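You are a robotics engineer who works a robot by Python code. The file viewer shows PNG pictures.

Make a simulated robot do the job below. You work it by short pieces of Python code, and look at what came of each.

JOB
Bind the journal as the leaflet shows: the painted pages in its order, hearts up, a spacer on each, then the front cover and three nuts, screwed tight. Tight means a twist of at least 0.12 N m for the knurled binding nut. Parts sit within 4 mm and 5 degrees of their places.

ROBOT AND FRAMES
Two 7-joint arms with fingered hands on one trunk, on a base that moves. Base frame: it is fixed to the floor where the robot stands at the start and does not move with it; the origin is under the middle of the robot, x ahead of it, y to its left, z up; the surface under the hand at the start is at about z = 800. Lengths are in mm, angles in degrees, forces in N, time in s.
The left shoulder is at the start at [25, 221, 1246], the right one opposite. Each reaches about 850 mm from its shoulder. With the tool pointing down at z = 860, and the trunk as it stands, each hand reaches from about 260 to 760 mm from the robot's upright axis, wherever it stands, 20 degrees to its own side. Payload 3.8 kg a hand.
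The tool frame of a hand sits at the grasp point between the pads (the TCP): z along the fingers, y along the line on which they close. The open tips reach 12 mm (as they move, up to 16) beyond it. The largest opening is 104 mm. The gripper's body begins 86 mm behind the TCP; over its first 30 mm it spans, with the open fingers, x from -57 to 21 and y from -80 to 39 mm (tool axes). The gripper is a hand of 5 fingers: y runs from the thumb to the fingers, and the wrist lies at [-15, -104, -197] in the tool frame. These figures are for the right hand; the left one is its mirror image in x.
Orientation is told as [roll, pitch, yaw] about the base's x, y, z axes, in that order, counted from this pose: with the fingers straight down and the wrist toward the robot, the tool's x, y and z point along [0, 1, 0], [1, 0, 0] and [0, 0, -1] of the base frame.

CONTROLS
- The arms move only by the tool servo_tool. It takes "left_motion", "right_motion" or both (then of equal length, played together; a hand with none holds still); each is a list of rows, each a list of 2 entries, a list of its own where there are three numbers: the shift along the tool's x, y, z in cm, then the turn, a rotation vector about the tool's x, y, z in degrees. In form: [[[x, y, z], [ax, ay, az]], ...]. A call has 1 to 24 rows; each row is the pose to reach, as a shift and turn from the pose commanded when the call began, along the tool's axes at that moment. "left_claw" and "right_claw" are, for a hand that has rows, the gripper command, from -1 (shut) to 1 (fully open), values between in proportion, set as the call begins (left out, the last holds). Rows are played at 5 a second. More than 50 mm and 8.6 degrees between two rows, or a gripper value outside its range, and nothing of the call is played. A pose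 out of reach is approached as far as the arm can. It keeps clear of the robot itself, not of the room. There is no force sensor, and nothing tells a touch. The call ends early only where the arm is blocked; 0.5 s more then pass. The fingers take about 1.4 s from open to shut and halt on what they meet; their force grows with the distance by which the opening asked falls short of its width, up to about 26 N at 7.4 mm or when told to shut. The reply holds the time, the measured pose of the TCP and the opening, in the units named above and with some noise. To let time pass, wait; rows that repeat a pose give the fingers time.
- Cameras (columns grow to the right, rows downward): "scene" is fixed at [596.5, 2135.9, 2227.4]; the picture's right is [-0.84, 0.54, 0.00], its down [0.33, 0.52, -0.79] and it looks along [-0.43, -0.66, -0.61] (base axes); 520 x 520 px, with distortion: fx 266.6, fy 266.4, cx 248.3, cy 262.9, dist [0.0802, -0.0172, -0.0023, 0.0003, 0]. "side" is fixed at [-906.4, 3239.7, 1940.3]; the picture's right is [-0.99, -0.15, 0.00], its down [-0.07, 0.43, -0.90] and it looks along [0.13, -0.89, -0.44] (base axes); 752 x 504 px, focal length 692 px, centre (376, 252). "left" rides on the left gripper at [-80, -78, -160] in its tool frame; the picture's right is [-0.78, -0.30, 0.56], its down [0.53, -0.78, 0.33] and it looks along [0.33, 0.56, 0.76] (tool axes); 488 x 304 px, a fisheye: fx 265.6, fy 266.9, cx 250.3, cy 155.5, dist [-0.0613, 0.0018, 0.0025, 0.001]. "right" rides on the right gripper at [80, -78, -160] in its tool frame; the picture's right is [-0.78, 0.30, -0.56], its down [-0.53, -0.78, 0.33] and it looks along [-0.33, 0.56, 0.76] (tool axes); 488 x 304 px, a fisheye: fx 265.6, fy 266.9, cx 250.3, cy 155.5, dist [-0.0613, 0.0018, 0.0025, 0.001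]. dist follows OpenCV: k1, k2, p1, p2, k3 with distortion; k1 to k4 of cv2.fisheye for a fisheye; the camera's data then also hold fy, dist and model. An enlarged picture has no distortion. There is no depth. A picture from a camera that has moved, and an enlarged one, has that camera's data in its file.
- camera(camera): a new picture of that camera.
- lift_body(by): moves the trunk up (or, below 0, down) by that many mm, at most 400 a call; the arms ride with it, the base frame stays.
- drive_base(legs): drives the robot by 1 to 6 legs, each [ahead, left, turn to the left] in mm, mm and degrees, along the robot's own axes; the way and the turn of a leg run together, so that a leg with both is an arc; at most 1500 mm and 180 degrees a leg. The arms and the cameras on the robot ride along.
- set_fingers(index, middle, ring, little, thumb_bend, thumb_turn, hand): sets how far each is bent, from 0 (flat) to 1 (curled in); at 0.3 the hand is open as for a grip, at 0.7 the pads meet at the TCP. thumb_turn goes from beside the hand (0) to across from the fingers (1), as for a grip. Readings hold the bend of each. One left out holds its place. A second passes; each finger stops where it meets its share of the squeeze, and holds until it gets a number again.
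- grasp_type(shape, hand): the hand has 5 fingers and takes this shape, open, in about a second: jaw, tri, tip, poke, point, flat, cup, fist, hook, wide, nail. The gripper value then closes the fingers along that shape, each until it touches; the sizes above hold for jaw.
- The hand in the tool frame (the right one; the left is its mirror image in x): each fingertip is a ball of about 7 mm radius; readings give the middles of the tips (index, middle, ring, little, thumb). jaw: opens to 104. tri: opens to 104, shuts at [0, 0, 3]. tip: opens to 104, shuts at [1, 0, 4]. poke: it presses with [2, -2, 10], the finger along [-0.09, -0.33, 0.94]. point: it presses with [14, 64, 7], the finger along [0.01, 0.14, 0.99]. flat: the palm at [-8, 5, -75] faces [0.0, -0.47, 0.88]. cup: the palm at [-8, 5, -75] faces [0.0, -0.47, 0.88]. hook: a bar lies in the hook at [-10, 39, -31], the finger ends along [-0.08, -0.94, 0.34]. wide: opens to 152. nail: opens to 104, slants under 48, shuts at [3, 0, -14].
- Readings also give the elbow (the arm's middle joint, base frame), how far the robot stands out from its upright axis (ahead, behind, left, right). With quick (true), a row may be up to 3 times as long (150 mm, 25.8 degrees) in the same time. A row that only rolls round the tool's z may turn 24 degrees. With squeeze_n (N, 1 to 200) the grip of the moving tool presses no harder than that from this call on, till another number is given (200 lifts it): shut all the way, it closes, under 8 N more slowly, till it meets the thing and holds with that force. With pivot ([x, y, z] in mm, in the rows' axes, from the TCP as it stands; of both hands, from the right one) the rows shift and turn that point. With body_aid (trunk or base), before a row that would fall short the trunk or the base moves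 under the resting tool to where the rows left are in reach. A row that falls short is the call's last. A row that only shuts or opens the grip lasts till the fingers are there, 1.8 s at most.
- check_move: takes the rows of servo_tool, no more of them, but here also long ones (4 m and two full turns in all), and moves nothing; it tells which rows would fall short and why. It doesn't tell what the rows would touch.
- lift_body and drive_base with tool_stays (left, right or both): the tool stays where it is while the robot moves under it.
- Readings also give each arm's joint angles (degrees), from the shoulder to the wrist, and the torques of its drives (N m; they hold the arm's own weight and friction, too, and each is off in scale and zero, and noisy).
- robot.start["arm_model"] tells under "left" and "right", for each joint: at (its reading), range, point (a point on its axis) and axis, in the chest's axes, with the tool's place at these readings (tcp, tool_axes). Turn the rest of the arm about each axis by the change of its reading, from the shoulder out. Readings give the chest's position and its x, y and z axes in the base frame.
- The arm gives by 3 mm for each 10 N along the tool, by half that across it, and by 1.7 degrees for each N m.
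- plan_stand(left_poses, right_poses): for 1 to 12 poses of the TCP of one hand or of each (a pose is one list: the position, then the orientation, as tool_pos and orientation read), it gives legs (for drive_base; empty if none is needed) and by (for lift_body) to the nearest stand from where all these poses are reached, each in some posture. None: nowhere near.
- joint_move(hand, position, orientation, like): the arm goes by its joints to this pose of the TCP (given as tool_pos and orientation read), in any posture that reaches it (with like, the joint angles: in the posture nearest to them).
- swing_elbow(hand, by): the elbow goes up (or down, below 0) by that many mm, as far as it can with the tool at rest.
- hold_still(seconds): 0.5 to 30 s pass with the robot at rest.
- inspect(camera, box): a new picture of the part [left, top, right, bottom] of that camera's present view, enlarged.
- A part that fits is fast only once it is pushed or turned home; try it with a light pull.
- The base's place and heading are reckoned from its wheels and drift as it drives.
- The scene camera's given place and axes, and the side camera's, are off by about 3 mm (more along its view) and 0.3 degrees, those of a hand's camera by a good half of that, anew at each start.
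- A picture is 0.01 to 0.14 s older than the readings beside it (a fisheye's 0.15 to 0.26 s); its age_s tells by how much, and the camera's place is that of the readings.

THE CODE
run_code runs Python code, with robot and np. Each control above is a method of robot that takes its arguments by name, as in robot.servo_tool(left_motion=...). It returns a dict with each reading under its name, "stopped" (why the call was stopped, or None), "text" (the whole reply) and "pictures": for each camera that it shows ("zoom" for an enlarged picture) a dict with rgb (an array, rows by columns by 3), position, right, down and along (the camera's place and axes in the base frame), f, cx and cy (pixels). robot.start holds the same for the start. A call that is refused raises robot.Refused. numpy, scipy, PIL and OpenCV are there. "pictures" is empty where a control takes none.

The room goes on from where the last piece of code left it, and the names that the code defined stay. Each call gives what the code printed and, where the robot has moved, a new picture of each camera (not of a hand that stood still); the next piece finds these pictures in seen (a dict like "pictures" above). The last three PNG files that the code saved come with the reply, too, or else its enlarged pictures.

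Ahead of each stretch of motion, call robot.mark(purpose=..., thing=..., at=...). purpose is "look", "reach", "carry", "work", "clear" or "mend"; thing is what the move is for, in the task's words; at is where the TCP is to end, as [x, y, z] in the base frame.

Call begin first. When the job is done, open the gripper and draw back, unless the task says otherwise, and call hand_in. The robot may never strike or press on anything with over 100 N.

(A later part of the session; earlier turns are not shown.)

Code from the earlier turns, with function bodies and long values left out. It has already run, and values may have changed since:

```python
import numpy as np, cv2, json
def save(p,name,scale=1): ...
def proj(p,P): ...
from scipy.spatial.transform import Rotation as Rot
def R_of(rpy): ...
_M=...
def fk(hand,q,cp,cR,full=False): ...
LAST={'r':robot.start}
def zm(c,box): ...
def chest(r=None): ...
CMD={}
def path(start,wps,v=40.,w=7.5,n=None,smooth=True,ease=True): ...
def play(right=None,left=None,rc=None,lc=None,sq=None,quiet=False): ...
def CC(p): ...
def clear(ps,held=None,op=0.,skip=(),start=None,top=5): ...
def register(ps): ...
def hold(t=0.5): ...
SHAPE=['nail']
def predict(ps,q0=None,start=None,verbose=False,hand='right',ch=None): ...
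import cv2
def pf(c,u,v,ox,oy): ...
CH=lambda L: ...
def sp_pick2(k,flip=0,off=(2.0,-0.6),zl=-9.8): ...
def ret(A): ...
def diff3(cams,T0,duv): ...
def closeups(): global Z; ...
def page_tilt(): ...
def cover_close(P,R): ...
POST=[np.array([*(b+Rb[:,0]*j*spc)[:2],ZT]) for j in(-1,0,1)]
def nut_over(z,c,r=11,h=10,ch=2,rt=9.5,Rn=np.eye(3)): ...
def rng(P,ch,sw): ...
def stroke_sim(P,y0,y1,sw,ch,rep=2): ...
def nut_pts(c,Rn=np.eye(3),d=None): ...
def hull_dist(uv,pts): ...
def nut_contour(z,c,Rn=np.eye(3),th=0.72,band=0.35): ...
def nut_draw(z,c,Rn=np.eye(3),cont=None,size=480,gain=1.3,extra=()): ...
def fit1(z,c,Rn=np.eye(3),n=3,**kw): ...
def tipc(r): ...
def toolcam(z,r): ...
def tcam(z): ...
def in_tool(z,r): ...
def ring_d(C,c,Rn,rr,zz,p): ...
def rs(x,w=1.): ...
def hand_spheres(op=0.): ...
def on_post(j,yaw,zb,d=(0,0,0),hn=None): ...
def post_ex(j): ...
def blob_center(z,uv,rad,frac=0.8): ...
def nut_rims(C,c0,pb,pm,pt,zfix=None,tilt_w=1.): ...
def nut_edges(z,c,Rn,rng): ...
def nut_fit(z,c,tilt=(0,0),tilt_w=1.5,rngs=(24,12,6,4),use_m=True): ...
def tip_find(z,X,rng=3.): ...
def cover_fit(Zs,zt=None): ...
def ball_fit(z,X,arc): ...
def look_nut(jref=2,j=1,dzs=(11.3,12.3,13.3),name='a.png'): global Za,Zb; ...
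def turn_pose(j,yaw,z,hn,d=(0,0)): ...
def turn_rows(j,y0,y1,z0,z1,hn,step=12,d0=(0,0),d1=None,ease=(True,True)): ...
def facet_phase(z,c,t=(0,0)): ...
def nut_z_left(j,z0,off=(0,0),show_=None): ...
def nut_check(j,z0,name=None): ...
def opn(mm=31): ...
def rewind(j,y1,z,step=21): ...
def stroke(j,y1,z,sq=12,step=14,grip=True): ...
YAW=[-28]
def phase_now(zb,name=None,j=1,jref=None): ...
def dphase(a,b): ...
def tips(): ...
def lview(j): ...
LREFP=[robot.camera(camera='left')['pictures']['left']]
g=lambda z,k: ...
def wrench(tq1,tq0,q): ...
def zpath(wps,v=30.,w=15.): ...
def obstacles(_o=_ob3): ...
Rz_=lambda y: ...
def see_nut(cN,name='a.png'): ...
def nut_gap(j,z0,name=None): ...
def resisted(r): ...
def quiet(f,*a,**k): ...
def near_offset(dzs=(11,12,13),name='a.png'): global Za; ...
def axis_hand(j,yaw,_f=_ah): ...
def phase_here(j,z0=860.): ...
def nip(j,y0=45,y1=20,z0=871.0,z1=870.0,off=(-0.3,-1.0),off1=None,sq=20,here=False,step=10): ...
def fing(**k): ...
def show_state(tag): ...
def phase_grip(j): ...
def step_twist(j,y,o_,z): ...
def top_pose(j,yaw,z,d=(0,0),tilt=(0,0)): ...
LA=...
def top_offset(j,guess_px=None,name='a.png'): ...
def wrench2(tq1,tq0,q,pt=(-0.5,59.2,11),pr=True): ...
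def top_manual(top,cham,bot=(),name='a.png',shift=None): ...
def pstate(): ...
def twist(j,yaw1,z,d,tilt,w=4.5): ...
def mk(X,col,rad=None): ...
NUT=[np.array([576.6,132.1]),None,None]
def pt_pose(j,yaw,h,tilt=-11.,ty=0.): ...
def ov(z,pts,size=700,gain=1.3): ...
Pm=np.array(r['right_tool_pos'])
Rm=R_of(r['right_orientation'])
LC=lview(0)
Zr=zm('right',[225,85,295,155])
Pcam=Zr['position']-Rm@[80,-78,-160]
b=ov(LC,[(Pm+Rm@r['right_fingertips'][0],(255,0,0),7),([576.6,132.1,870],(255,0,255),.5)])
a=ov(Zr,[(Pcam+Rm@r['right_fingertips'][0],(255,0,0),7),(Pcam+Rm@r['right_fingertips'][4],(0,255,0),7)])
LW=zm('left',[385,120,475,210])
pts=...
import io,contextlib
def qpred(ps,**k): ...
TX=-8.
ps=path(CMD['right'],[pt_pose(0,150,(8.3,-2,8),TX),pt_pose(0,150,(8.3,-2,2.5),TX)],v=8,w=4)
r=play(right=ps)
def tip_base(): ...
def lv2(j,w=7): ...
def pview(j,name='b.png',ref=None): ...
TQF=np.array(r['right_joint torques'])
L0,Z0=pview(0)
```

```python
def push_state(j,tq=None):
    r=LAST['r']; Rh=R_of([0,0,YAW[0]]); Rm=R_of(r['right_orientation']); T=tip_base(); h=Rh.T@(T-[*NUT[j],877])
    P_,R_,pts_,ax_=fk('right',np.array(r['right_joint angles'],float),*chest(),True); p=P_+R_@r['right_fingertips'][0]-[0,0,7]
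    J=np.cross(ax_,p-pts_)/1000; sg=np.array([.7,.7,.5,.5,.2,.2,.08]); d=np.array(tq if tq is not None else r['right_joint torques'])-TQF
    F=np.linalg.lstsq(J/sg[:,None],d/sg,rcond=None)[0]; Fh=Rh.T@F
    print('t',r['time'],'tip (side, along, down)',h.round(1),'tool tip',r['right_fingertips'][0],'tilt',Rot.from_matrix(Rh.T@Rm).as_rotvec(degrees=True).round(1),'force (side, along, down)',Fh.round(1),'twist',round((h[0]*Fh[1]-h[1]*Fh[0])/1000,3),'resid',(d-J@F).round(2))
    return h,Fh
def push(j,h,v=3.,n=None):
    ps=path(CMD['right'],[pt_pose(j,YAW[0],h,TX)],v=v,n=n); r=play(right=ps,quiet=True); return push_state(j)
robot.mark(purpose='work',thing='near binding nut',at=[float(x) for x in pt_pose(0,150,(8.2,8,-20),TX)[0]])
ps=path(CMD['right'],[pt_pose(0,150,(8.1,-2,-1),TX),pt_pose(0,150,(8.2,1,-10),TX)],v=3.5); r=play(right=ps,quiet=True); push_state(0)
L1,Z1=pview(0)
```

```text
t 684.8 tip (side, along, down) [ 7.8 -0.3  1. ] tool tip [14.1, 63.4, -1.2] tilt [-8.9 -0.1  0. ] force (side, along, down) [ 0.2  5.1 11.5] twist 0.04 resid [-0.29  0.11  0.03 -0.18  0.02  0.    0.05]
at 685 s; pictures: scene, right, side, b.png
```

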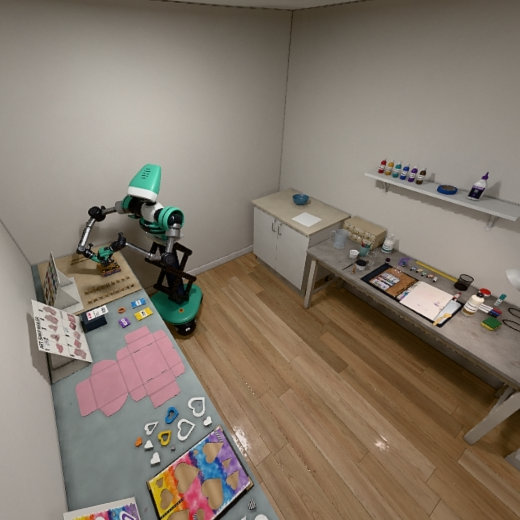

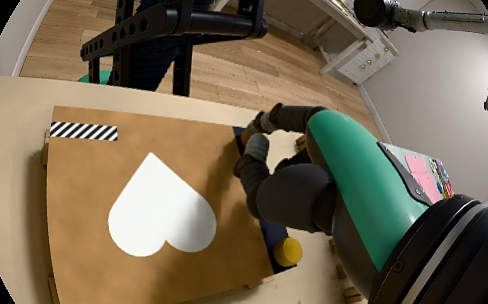

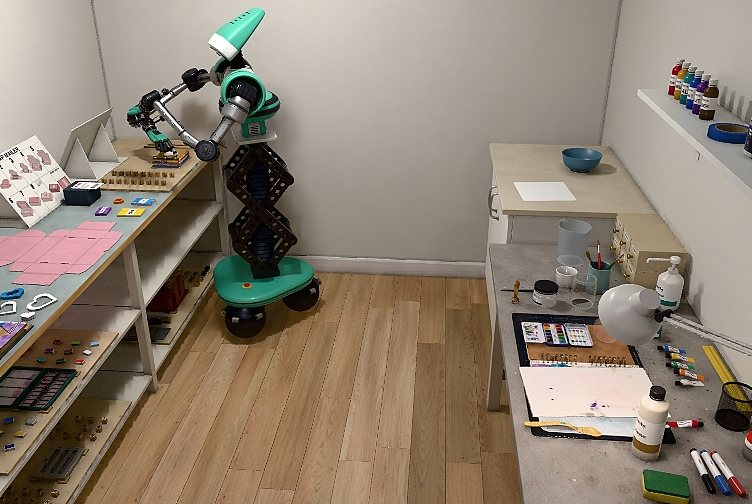

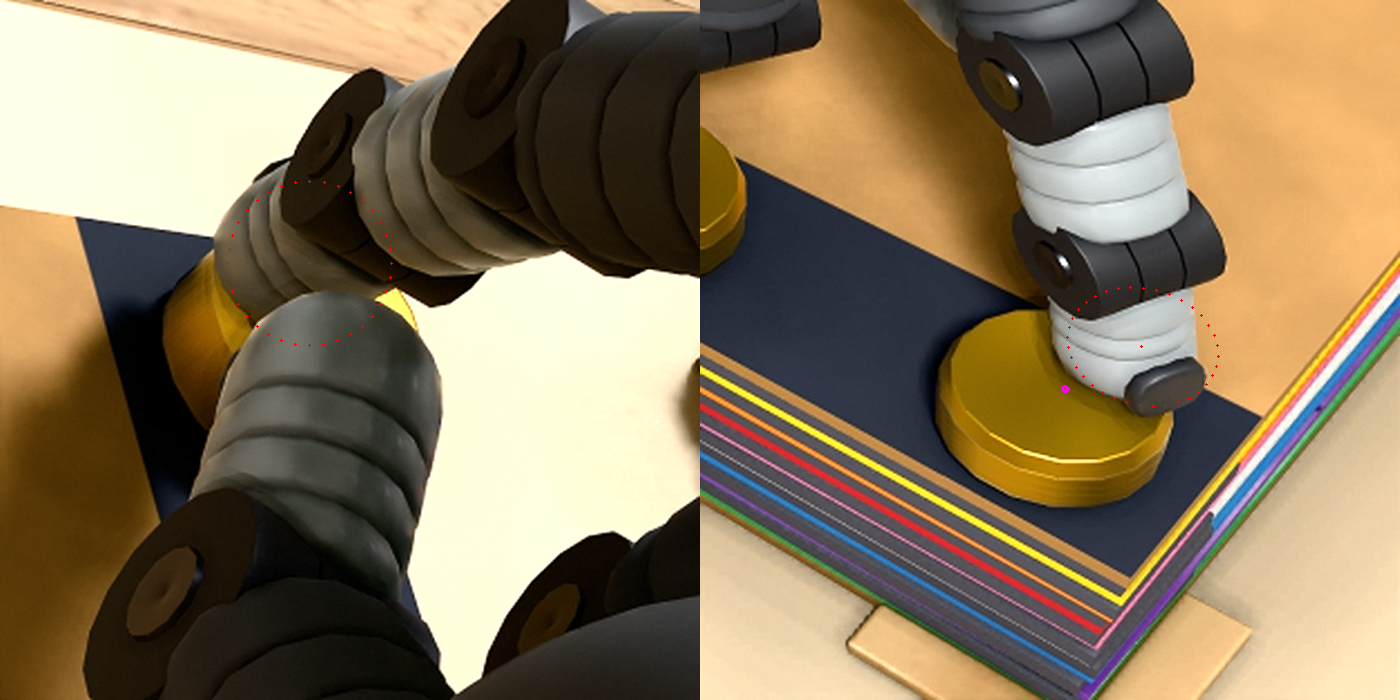

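```python
push(0,(8.8,4.5,-20),v=3.6)
L2,Z2=pview(0)
```

```text
t 686.2 tip (side, along, down) [ 7.3 -0.5  3.6] tool tip [13.8, 62.8, -0.3] tilt [-11.   -0.2  -0.2] force (side, along, down) [-0.4 12.9 26.1] twist 0.094 resid [-0.35  0.24  0.11 -0.06 -0.01  0.01  0.06]
at 686 s; pictures: scene, side, b.png
```

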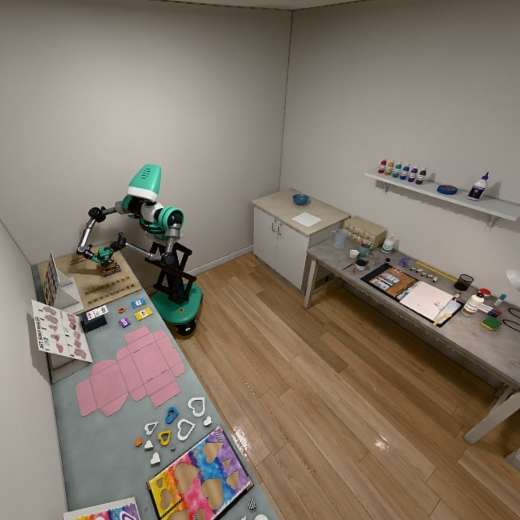

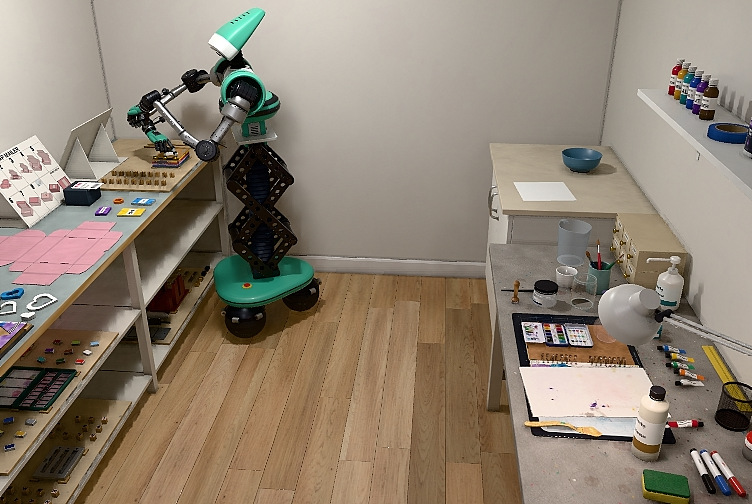

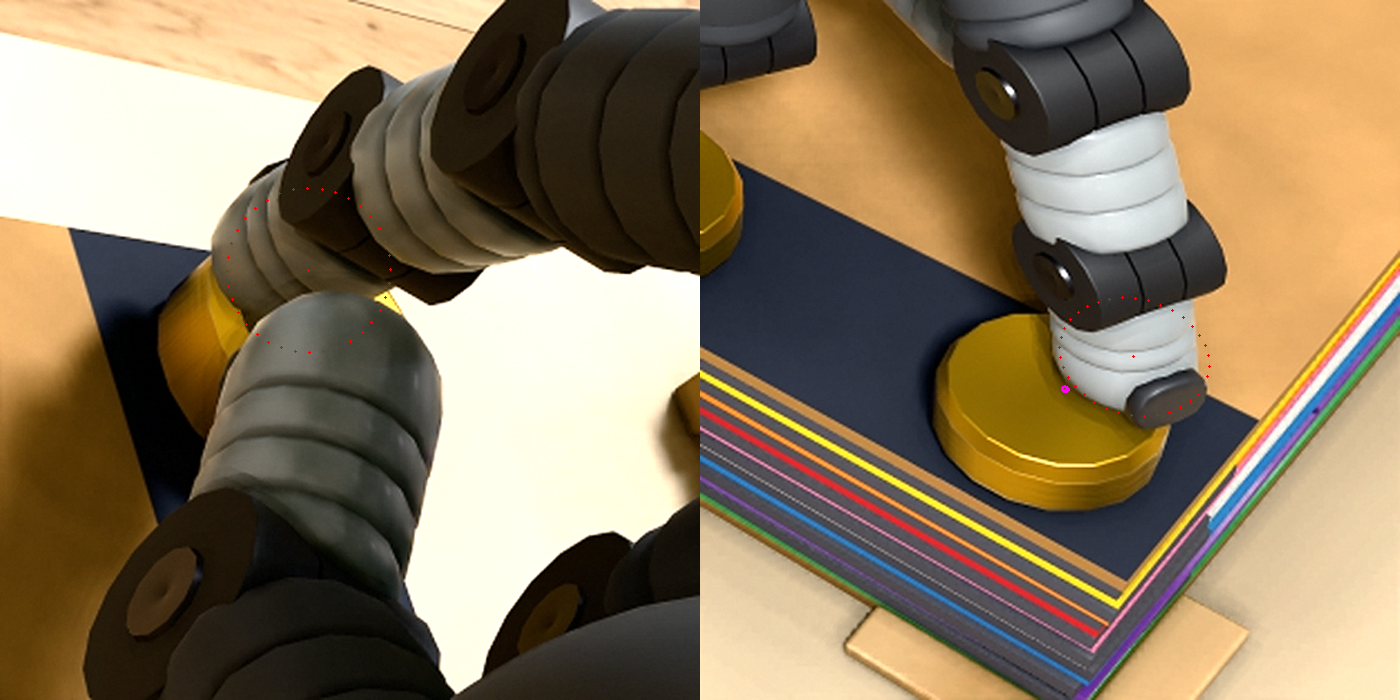

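```python
push(0,(9.5,8.5,-28),v=3.2)
L3,Z3=pview(0)
save(np.vstack([np.hstack([g(L0,1.4),g(L1,1.4)]),np.hstack([g(L2,1.4),g(L3,1.4)])]),'c.png',1)
```

```text
t 687.7 tip (side, along, down) [18.6 12.7 23.7] tool tip [18.7, 66.4, -2.0] tilt [-8.7  0.2 -0.7] force (side, along, down) [-5.3 -2.3  0.6] twist 0.025 resid [ 0.8   0.81 -0.65  0.44 -0.07  0.11  0.17]
at 688 s; pictures: scene, right, side, b.png, c.png
```

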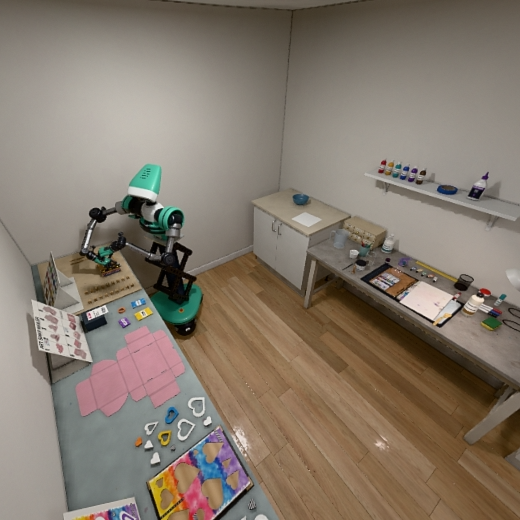

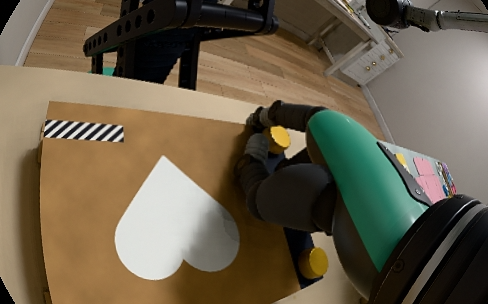

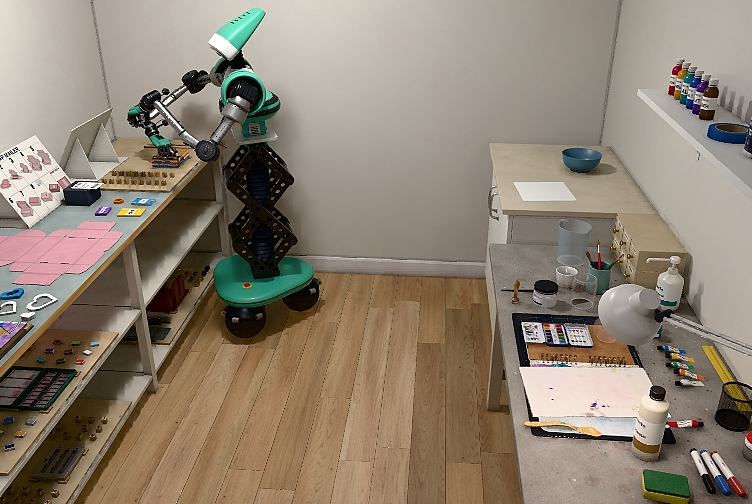

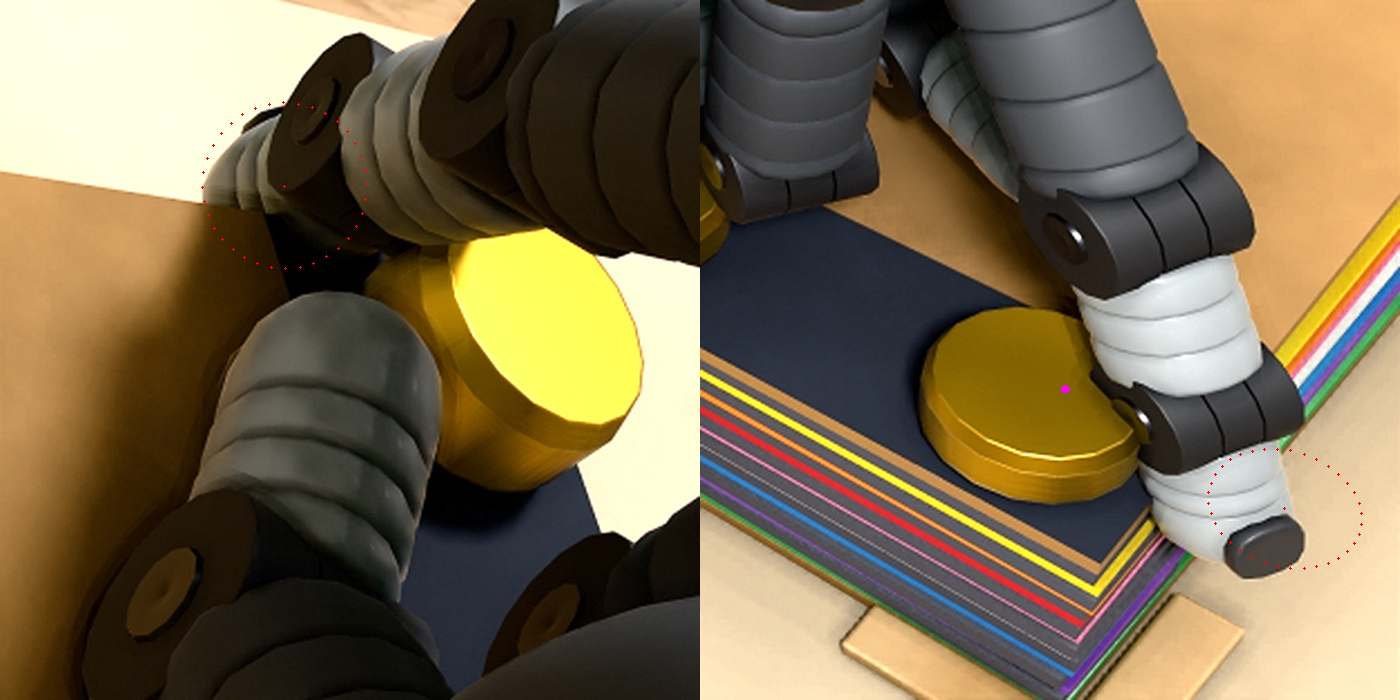

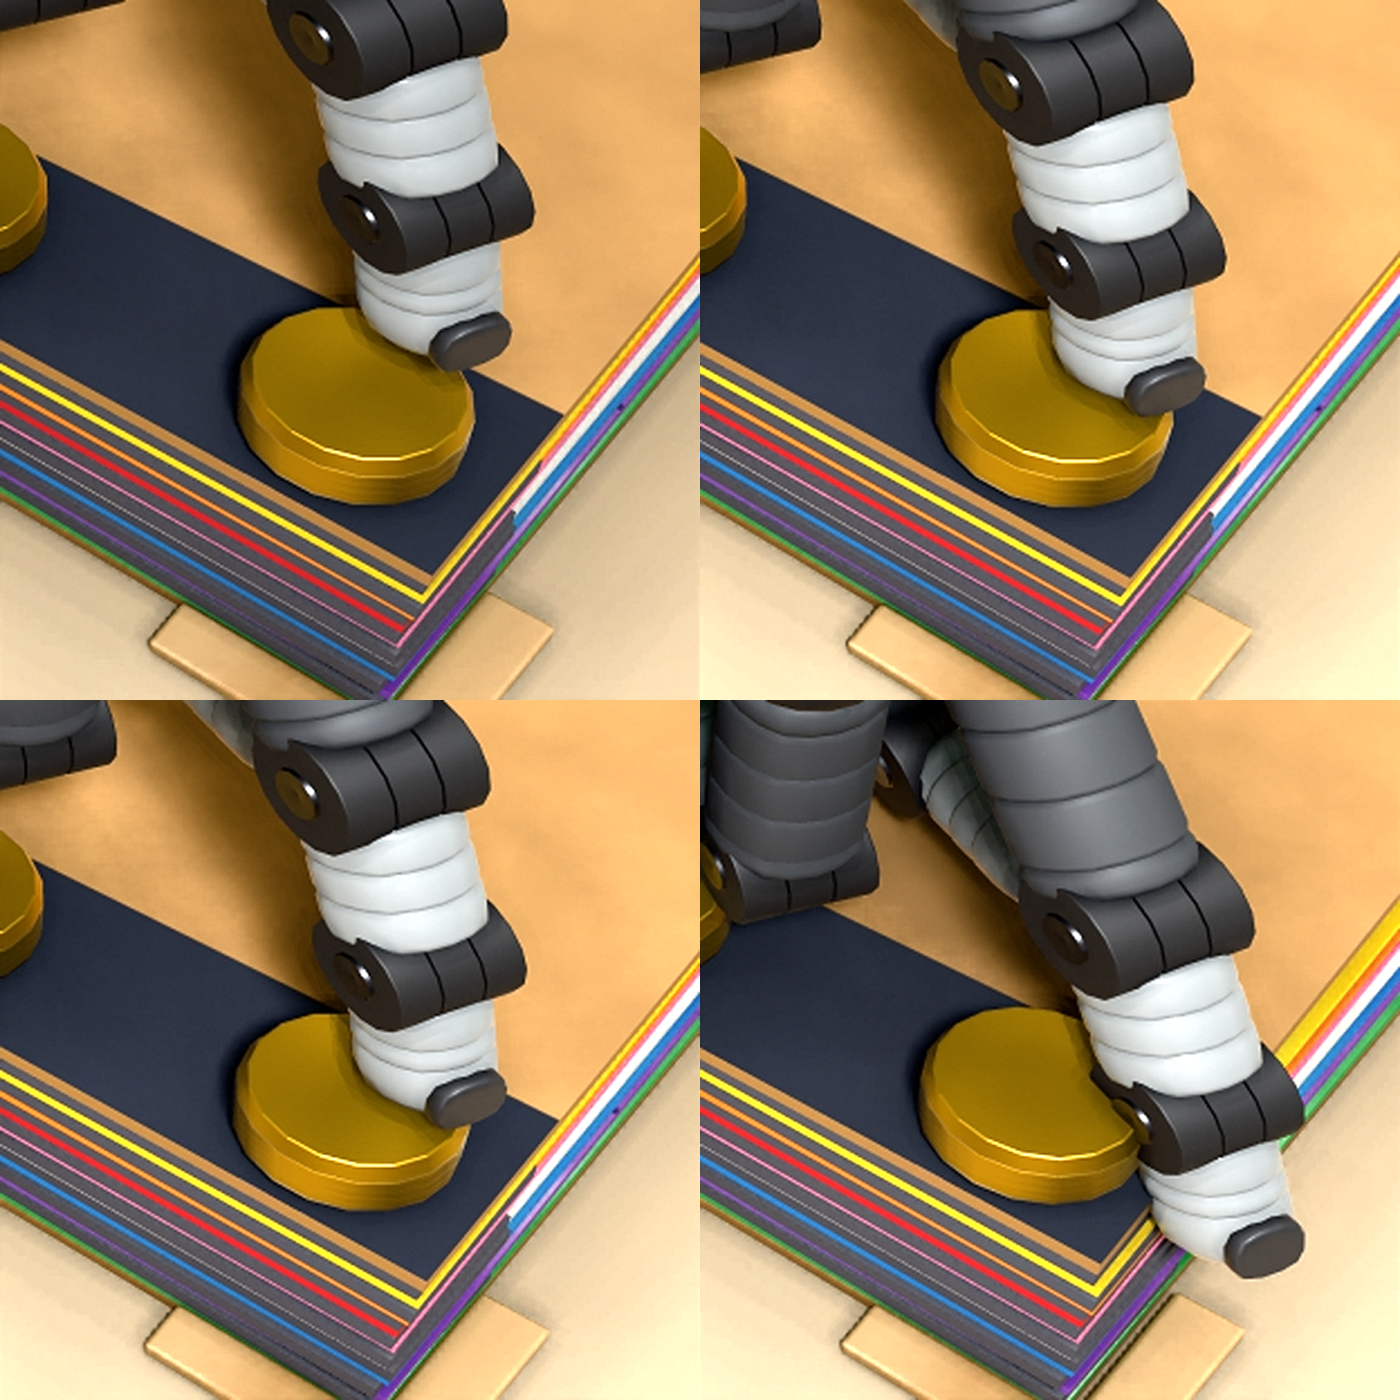

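```python
ps=path(CMD['right'],[pt_pose(0,150,(15,12,-20),TX),pt_pose(0,150,(19,14,-6),TX),pt_pose(0,150,(19,10,22),TX)],v=9); predict(ps)
robot.mark(purpose='mend',thing='near binding nut',at=[float(x) for x in ps[-1][0]])
r=play(right=ps); print(r['right_fingertips'])
L4=lv2(0); LW=zm('left',[345,120,475,250])
save(np.vstack([np.hstack([g(L0,1.4),g(L4,1.4)]),np.hstack([g(lv2(1),1.4),g(LW,1.3)])]),'c.png',1)
```

```text
predict: margin 35 (joint 5, row 8) wall 185 elbow z min 1179 max step 2 end [  80   59 -101   91  129  -75 -107] [ 556 -197 1199]
t=690.2 stopped=None
 right: pos [619.7, 101.6, 890.1] rpy [-0.2, -7.8, 150.0] open 96.0 q [80.2, 59.0, -101.5, 90.5, 129.6, -75.0, -106.9] el [559.4, -195.6, 1200.4] wall 186
   err [ 0.44 -0.56 -0.4 ] rot [ 0.07 -0.27 -0.03] tq [12.88, 0.83, 5.96, 1.64, 1.02, -0.45, -0.06]
 chest [173.0, 128.9, 1247.2]
[[14.1, 61.4, -0.2], [-8.5, -7.3, -57.6], [-25.9, -9.7, -62.5], [-37.0, -9.8, -67.0], [18.5, 30.8, -26.8]]
at 690 s; pictures: scene, right, side, c.png
```

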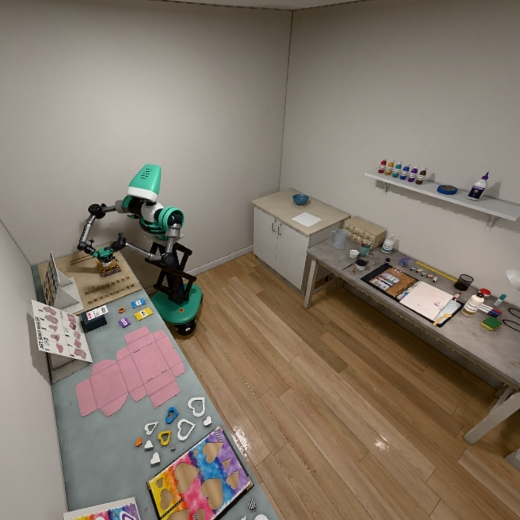

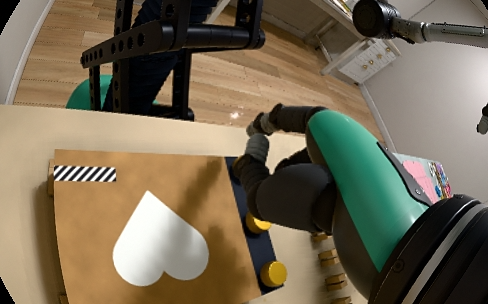

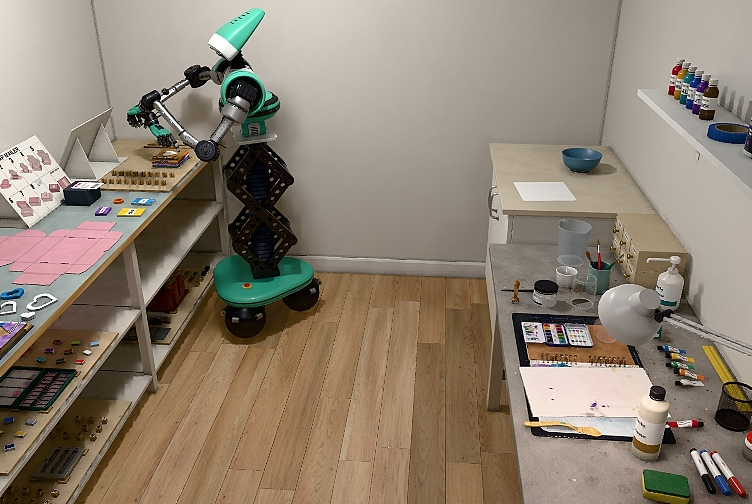

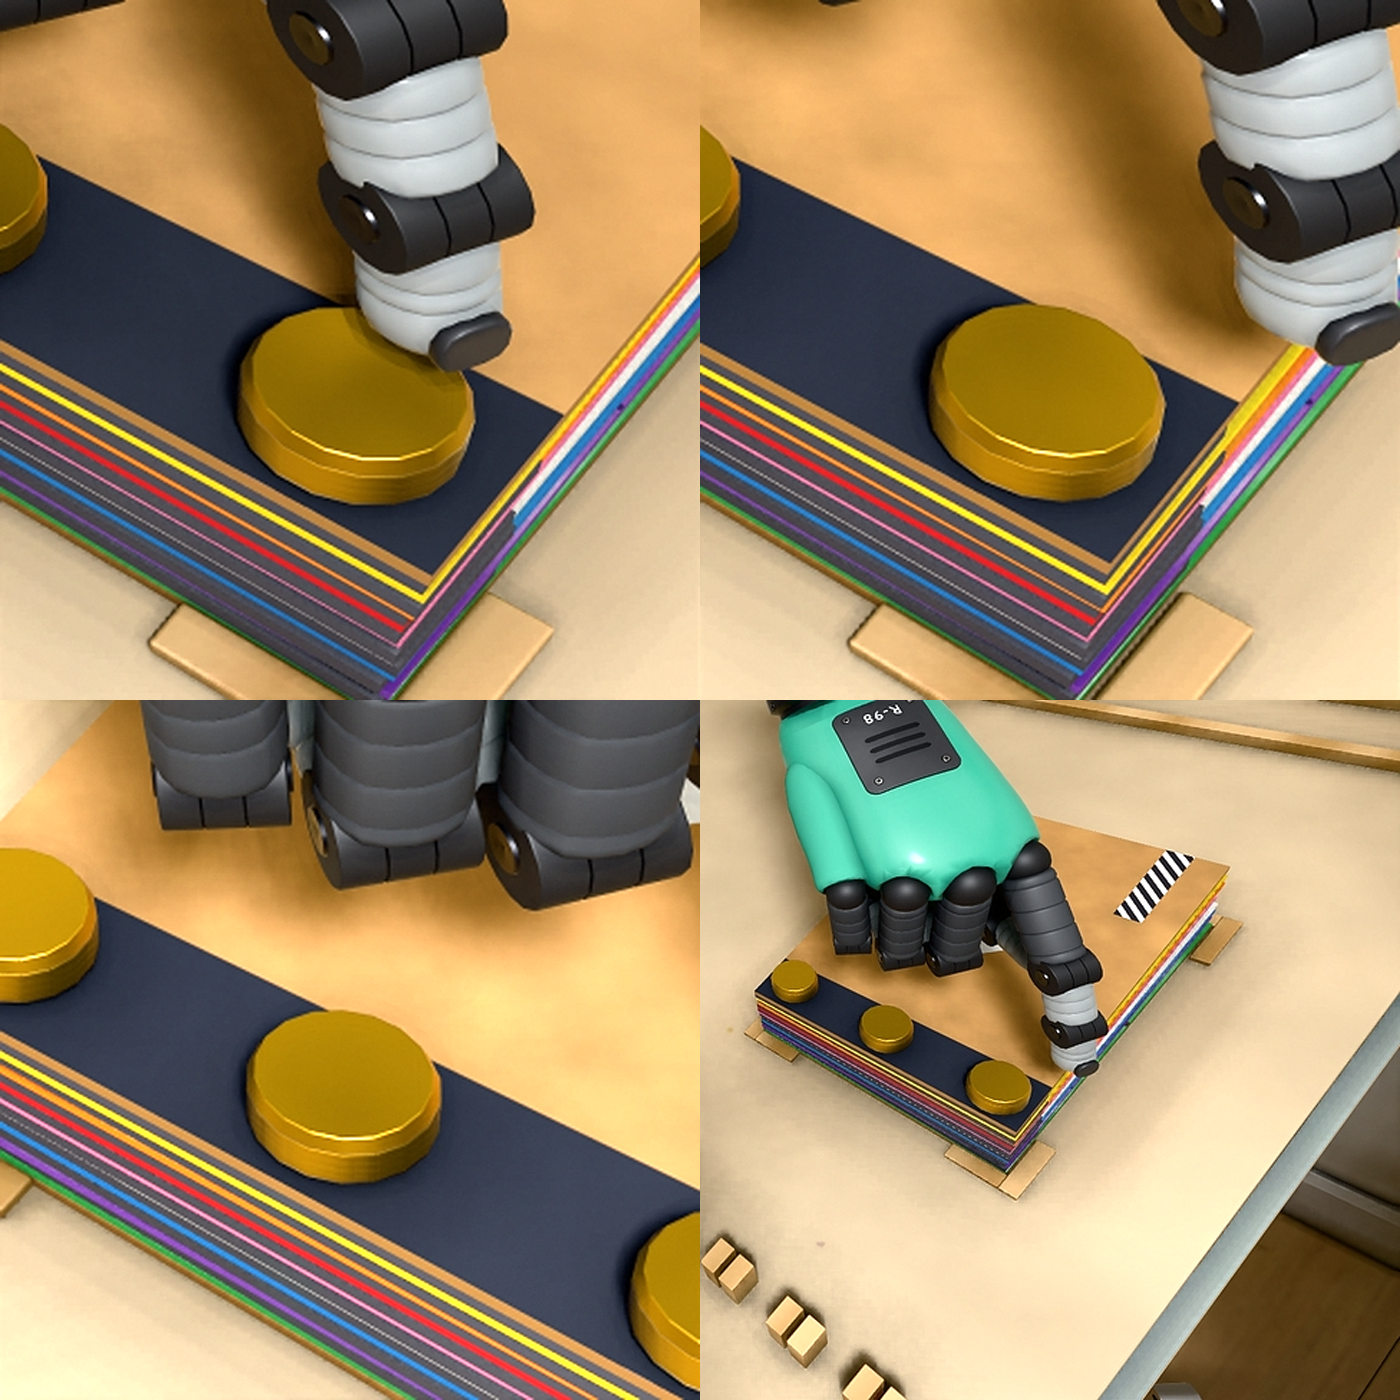

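```python
def lphase(z,j,c0=None):
    c,t,E,n=nut_fit(z,[*(POST[j][:2] if c0 is None else c0),860],rngs=(24,12,6,4),tilt_w=10)
    return c,t,n,facet_phase(z,c,t)
ims=[]
register([LA])
for nm,z in (('LA',LA),('LC',LC),('L0',L0),('L1',L1),('L2',L2),('L3',L3),('L4',L4)):
    c,t,n,ph=lphase(z,0); print(nm,c,t,n,ph)
    C=CC(z); 
    # unwrap the rim: azimuth by height
    az=np.radians(np.arange(20,200,.2)); hz=np.arange(12,-2,-.08)
    rr=np.interp(hz,[0,6.9,10,12],[11.1,11.1,10.2,7]); zz=np.minimum(hz,10)
    X=np.stack([c[0]+rr[:,None]*np.cos(az),c[1]+rr[:,None]*np.sin(az),c[2]+zz[:,None]+0*az],-1).reshape(-1,3)
    uv=np.asarray(proj(C,X)).reshape(len(hz),len(az),2).astype(np.float32)-.5
    im=np.clip(cv2.remap(z['rgb'],uv[...,0],uv[...,1],cv2.INTER_CUBIC)*1.5,0,255).astype(np.uint8); cv2.putText(im,nm,(5,20),0,.7,(255,255,255),2); ims.append(im)
save(np.vstack(ims),'c.png',1)
```

```text
LA [577.68 131.   860.  ] [ 0.01 -0.01] 66 (np.float64(12.5), np.float64(1.19), np.float64(1.53))
LC [577.54 131.74 860.  ] [-0.01 -0.01] 85 (np.float64(9.0), np.float64(0.96), np.float64(1.23))
L0 [577.66 131.94 860.  ] [-0.   -0.01] 61 (np.float64(8.5), np.float64(1.0), np.float64(1.31))
L1 [577.58 132.32 860.  ] [-0.   -0.01] 64 (np.float64(8.0), np.float64(1.06), np.float64(1.21))
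L2 [577.53 132.96 860.  ] [-0.01 -0.01] 68 (np.float64(8.0), np.float64(0.93), np.float64(1.3))
L3 [579.25 133.11 860.  ] [-0.  0.] 83 (np.float64(21.5), np.float64(1.14), np.float64(1.44))
L4 [578.73 132.02 860.  ] [-0.  0.] 81 (np.float64(3.5), np.float64(1.04), np.float64(1.34))
at 690 s; pictures: c.png
```

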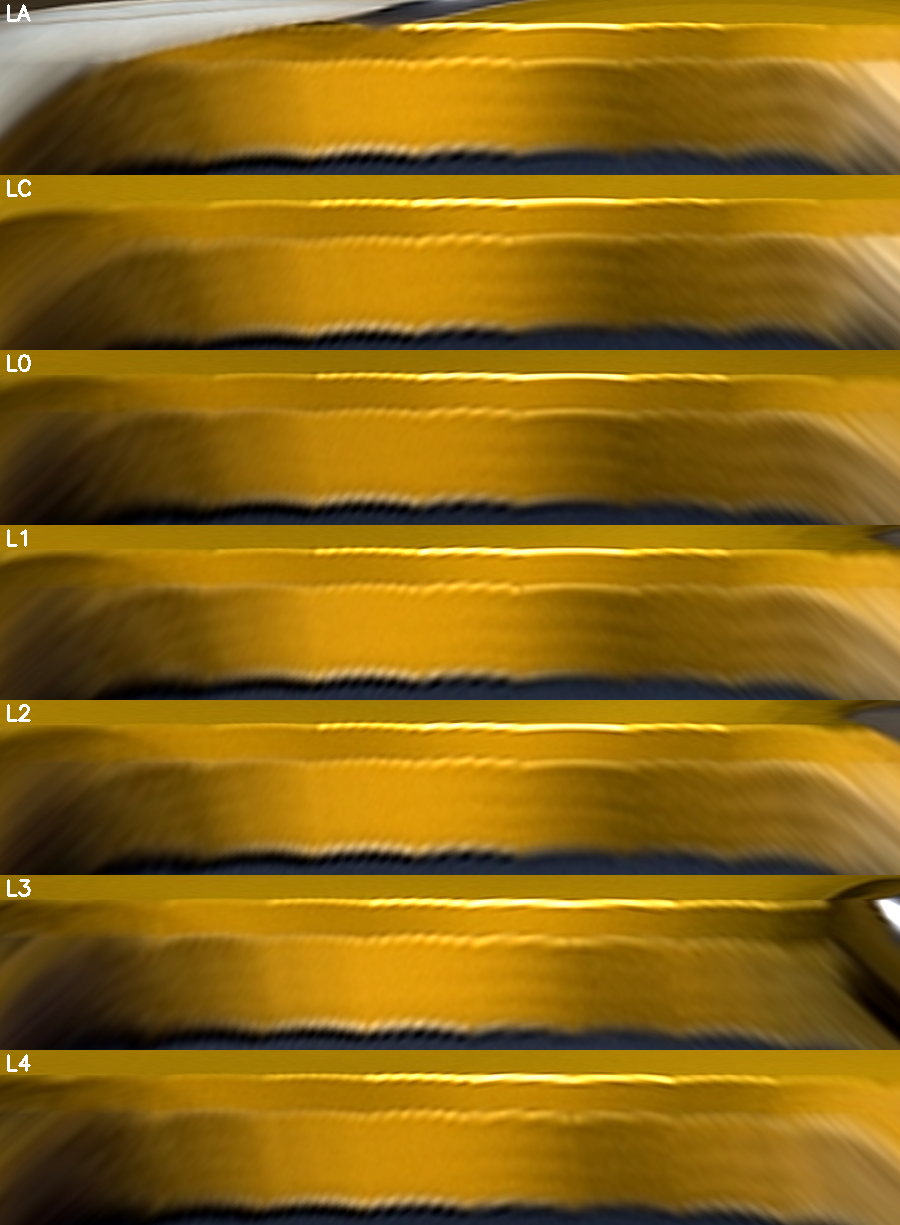

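```python
o=obstacles()
for k,(c,Rb,h) in o.items(): print(k,np.round(c,1),np.round(h,1),round(float(np.degrees(np.arctan2(Rb[1,0],Rb[0,0]))),1))
print([k for k in robot.start.keys()]); print(robot.start['text'][:3000])
```

```text
post-1 [578.2 131.4 841.8] [ 3.  3. 25.] 3.7
post0 [627.9 134.6 841.8] [ 3.  3. 25.] 3.7
post1 [677.6 137.7 841.8] [ 3.  3. 25.] 3.7
stack [632.8  58.  835. ] [65. 90. 25.] 3.7
board [790.   50.  789.7] [300. 400.  25.] 3.6
blocks [680.  335.  814.7] [158.  64.  25.] 3.6
leaflet [985. 232. 950.] [  4. 212. 156.] 3.6
easel [950. 103. 900.] [ 60.   4. 110.] 3.6
wall [ 503.  -418.9 1000. ] [2000.   50. 1000.] 3.5
rails [ 710.  -205.   814.7] [178.  32.   9.] 3.6
lefthand [ 619.4  351.5 1122.4] [41. 48. 62.] 66.0
leftwrist [ 523.8  390.2 1217. ] [95. 70. 70.] 66.0
spine [627.9 134.6 835. ] [65. 13. 25.] 3.7
nut1 [627.9 134.6 865. ] [10. 10.  5.] 0.0
nut2 [677.6 137.7 865. ] [10. 10.  5.] 0.0
['stopped', 'text', 'time', 'left_tool_pos', 'left_orientation', 'left_opening', 'left_shape', 'left_bend', 'left_fingertips', 'left_joint angles', 'left_joint torques', 'left_elbow', 'right_tool_pos', 'right_orientation', 'right_opening', 'right_shape', 'right_bend', 'right_fingertips', 'right_joint angles', 'right_joint torques', 'right_elbow', 'trunk travel left (down, up)', 'robot x, y, heading', 'stands out', 'chest position', 'chest axes', 'pictures', 'arm_model']
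time: 0.0
left_tool_pos: [436.5, 407.1, 1051.1]
left_orientation: [0.0, 0.0, 0.0]
left_opening: 103.6
left_shape: jaw
left_bend: [0.3, 0.3, 0.3, 0.3, 0.3, 0.97]
left_fingertips: [[-6.1, 57.4, 2.2], [11.1, 59.1, 4.0], [27.9, 60.0, 0.4], [42.5, 57.3, -19.4], [-0.1, -58.0, 2.3]]
left_joint angles: [11.6, 38.4, 23.2, 119.1, 44.1, -98.2, 1.9]
left_joint torques: [8.65, 8.34, 4.15, 4.24, 0.02, 0.69, 0.01]
left_elbow: [83.9, 409.7, 1031.3]
right_tool_pos: [496.0, -5.1, 1108.9]
right_orientation: [0.1, 0.0, 0.0]
right_opening: 103.3
right_shape: jaw
right_bend: [0.3, 0.3, 0.3, 0.3, 0.3, 0.97]
right_fingertips: [[6.4, 57.8, 3.0], [-11.7, 58.6, 3.9], [-27.8, 59.0, 0.7], [-42.9, 57.1, -18.9], [0.0, -59.2, 1.7]]
right_joint angles: [81.5, 24.6, -67.8, 105.6, -132.3, 98.4, -111.2]
right_joint torques: [15.74, -0.7, 6.45, 2.26, -0.63, -0.37, -0.06]
right_elbow: [297.8, -318.5, 1200.4]
trunk travel left (down, up): [-318.0, 138.0]
robot x, y, heading: [0.9, -2.6, -0.2]
stands out: [573.0, 316.0, 478.0, 385.0]
chest position: [-15.0, 0.5, 1247.3]
chest axes: [[0.9987, 0.0, -0.0519], [0.0, 1.0, -0.0001], [0.0519, 0.0001, 0.9987]]
at 690 s; pictures: none, as the robot has not moved
```

```python
_hs_tri=hand_spheres
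def hand_spheres(op=0.):
    if SHAPE[0]!='point': return _hs_tri(op)
    return np.array([(14.2,62,0,7),(13.5,59,-17,9),(12.5,50,-40,10),(10,30,-75,12),(18.5,30.8,-26.8,8),(19,8,-24,11),(14,-22,-45,13),(10,-33,-85,16),(-9,20,-25,9.5),(-26,18,-28,9.5),(-42,14,-40,9),(-9,-3,-38,9),(-26,-4,-42,9),(-30,22,-80,28),(-15,-15,-105,30),(-15,-58,-135,42),(-15,-104,-197,52),(80,-78,-165,28)],float)
SHAPE[0]='point'; BT=np.array([14.1,61.6,-0.2])
LB_=[lv2(j) for j in range(3)]; LN=[]
for j in range(3):
    c,t,n,ph=lphase(LB_[j],j,POST[j][:2]+[.6,.4]); LN.append(c[:2]); print(j,c,n,ph)
NUT=[c-np.array([1.6,-.15]) for c in LN]; print(NUT)
YW=[218,180,152]
ps=path(CMD['right'],[pt_pose(2,152,(9,2,20),TX),pt_pose(2,152,(8.2,-2.5,2.5),TX)],v=25,w=4); o=predict(ps); clear(ps,top=6)
ps2=ps+path(ps[-1],[pt_pose(2,152,(9,7,-26),TX),pt_pose(2,152,(8,-2,12),TX),pt_pose(1,YW[1],(8,-2,12),TX),pt_pose(1,YW[1],(9,7,-26),TX),pt_pose(1,YW[1],(8,-2,12),TX),pt_pose(0,YW[0],(8,-2,12),TX),pt_pose(0,YW[0],(9,7,-26),TX)],v=15,w=4); predict(ps2)
for j in range(3): clear([pt_pose(j,YW[j],(8,0,-3),TX-4)],start=pt_pose(j,YW[j],(8,0,10),TX),top=7)
```

```text
0 [578.74 132.03 860.  ] 92 (np.float64(4.5), np.float64(1.03), np.float64(1.3))
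1 [628.4  135.11 860.  ] 93 (np.float64(10.5), np.float64(0.97), np.float64(1.44))
2 [678.33 138.33 860.  ] 117 (np.float64(22.0), np.float64(0.89), np.float64(1.21))
[array([577.14, 132.18]), array([626.8 , 135.26]), array([676.73, 138.48])]
predict: margin 22 (joint 6, row 7) wall 200 elbow z min 1172 max step 10 end [  78   35 -100   43  133  -93 -125] [ 586  -80 1172]
clear: hand-nut2 2@7.0, hand-post1 6@7.0, hand-easel 8@7.0, hand-leaflet 9@6.0, hand-stack 12@7.0, hand-spine 12@7.0
predict: margin 10 (joint 6, row 34) wall 200 elbow z min 1160 max step 10 end [  80   20 -110   63  113 -102 -151] [ 583   -4 1173]
clear: hand-post-1 1@1.0, hand-stack 7@1.0, hand-spine 7@1.0, hand-nut1 10@1.0, hand-lefthand 15@0.2, hand-post0 17@1.0, hand-nut2 31@1.0
clear: hand-nut1 -3@1.0, hand-post0 1@1.0, hand-nut2 6@1.0, hand-stack 7@1.0, hand-spine 7@1.0, hand-post1 12@1.0, hand-easel 31@1.0
clear: hand-easel -5@1.0, hand-nut2 -3@1.0, hand-post1 1@1.0, hand-stack 7@1.0, hand-spine 7@1.0, hand-leaflet 12@0.2, hand-nut1 28@1.0
at 690 s; pictures: 1413_zoom.png, 1414_zoom.png, 1415_zoom.png
```

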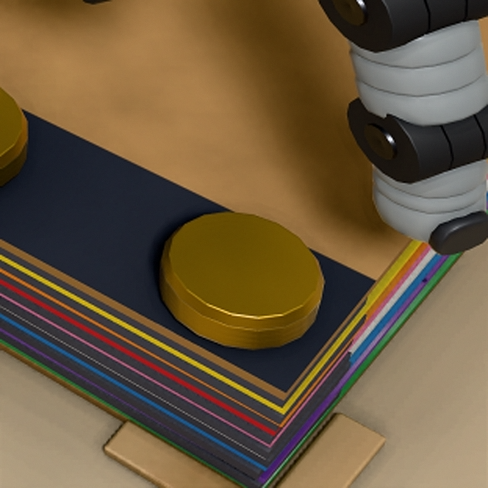

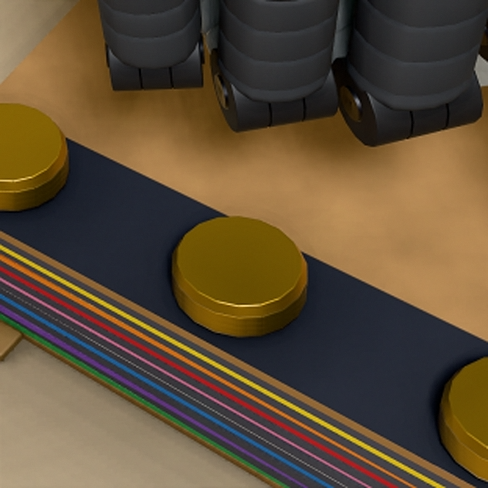

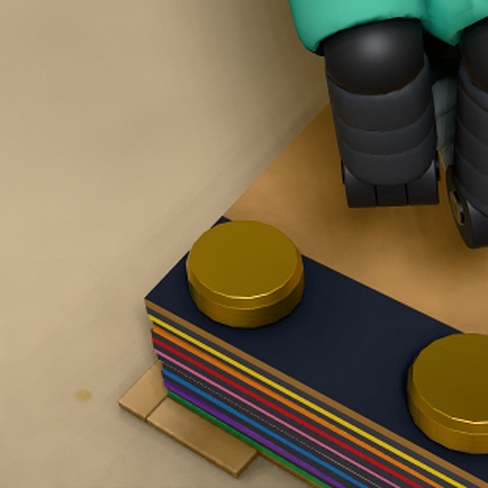

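```python
print(o if False else obstacles()['leaflet'][1], obstacles()['easel'][1])
sk=('nut1','nut2','post-1','post0','post1','stack','spine')
for j,ys in((2,(125,130,135,140,145)),(1,(150,160,170,180)),(0,(205,212,218))):
    for y in ys:
        print(j,y,end=' '); clear([pt_pose(j,y,(8,0,-4),TX-5)],start=pt_pose(j,y,(8,-2,15),TX),top=3,skip=sk)
        ps=path(CMD['right'],[pt_pose(j,y,(8,-2,15),TX),pt_pose(j,y,(9,7,-26),TX)],v=15,w=4); print('      ',end=''); predict(ps)
```

```text
[[ 0.86 -0.06 -0.5 ]
 [ 0.05  1.   -0.03]
 [ 0.5   0.    0.87]] [[ 1.   -0.06  0.  ]
 [ 0.06  1.    0.  ]
 [ 0.    0.    1.  ]]
2 125 clear: hand-board 51@1.0, hand-leaflet 65@0.2, hand-easel 87@1.0
      predict: margin 26 (joint 5, row 11) wall 189 elbow z min 1176 max step 5 end [  74   54  -99   69  138  -66 -106] [ 562 -174 1176]
2 130 clear: hand-leaflet 51@0.2, hand-board 51@1.0, hand-easel 69@1.0
      predict: margin 27 (joint 5, row 11) wall 191 elbow z min 1173 max step 5 end [  74   51  -99   64  137  -71 -109] [ 568 -158 1173]
2 135 clear: hand-leaflet 39@0.2, hand-board 51@1.0, hand-easel 52@1.0
      predict: margin 27 (joint 5, row 12) wall 192 elbow z min 1169 max step 6 end [  74   47  -99   60  137  -76 -113] [ 573 -141 1169]
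2 140 clear: hand-leaflet 28@0.2, hand-easel 34@1.0, hand-board 51@1.0
      predict: margin 28 (joint 5, row 12) wall 193 elbow z min 1166 max step 6 end [  74   43  -99   55  136  -80 -117] [ 578 -122 1166]
2 145 clear: hand-easel 17@1.0, hand-leaflet 19@0.2, hand-board 51@1.0
      predict: margin 28 (joint 6, row 8) wall 194 elbow z min 1163 max step 7 end [  74   39  -99   49  135  -85 -121] [ 581 -103 1163]
1 150 clear: hand-easel 37@1.0, hand-board 51@1.0, hand-leaflet 58@0.2
      predict: margin 32 (joint 5, row 5) wall 195 elbow z min 1172 max step 6 end [  75   46 -101   66  132  -80 -118] [ 576 -136 1172]
1 160 clear: hand-easel 14@1.0, hand-leaflet 46@0.2, hand-board 51@1.0
      predict: margin 25 (joint 6, row 6) wall 198 elbow z min 1168 max step 7 end [  76   40 -101   59  130  -87 -124] [ 582 -104 1168]
1 170 clear: hand-easel 10@1.0, hand-leaflet 39@0.2, hand-board 51@1.0
      predict: margin 19 (joint 6, row 6) wall 200 elbow z min 1164 max step 8 end [  76   33 -102   53  127  -93 -131] [ 585  -72 1164]
1 180 clear: hand-easel 28@1.0, hand-leaflet 37@0.2, hand-board 51@1.0
      predict: margin 14 (joint 6, row 9) wall 200 elbow z min 1162 max step 6 end [  77   27 -103   48  124  -98 -138] [ 584  -41 1162]
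0 205 clear: hand-board 51@1.0, hand-lefthand 54@0.2, hand-blocks 82@1.0
      predict: margin 12 (joint 6, row 15) wall 196 elbow z min 1169 max step 3 end [  79   25 -107   62  116 -100 -144] [ 585  -27 1169]
0 212 clear: hand-lefthand 33@0.2, hand-board 51@1.0, hand-blocks 79@1.0
      predict: margin 10 (joint 6, row 16) wall 196 elbow z min 1169 max step 3 end [  79   22 -108   63  114 -102 -147] [ 584  -15 1169]
0 218 clear: hand-lefthand 15@0.2, hand-board 51@1.0, hand-blocks 78@1.0
      predict: margin 9 (joint 6, row 18) wall 195 elbow z min 1170 max step 3 end [  80   20 -109   63  112 -103 -151] [ 583   -5 1170]
at 690 s; pictures: none, as the robot has not moved
```

```python
YW=[214,150,137]
ps=path(CMD['right'],[pt_pose(2,137,(9,1,18),TX),pt_pose(2,137,(8.0,-2.5,2.5),TX)],v=25,w=4); o=predict(ps); clear(ps,top=5)
robot.mark(purpose='reach',thing='far binding nut',at=[float(x) for x in ps[-1][0]])
r=play(right=ps); YAW[0]=137
TQF=np.array(r['right_joint torques']); push_state(2); F0,ZF0=pview(2)
```

```text
predict: margin 28 (joint 5, row 7) wall 195 elbow z min 1181 max step 8 end [  77   47  -99   60  136  -80 -113] [ 576 -142 1181]
clear: hand-nut2 2@7.0, hand-post1 6@7.0, hand-stack 12@7.0, hand-spine 12@7.0, hand-nut1 21@3.2
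t=692.0 stopped=None
 right: pos [727.7, 101.3, 870.3] rpy [-0.2, -8.2, 137.0] open 96.0 q [76.3, 47.5, -97.8, 59.5, 135.8, -79.9, -112.7] el [574.3, -139.5, 1178.7] wall 241
   err [ 0.39  1.64 -0.43] rot [ 0.28  0.01 -0.03] tq [15.38, 2.29, 4.58, 1.3, 0.82, -0.36, -0.01]
 chest [174.5, 129.2, 1247.1]
t 692.0 tip (side, along, down) [ 6.5 -1.9 -2.2] tool tip [14.1, 61.4, -0.2] tilt [-8.2 -0.2  0. ] force (side, along, down) [0. 0. 0.] twist 0.0 resid [0. 0. 0. 0. 0. 0. 0.]
at 692 s; pictures: scene, right, side, b.png
```

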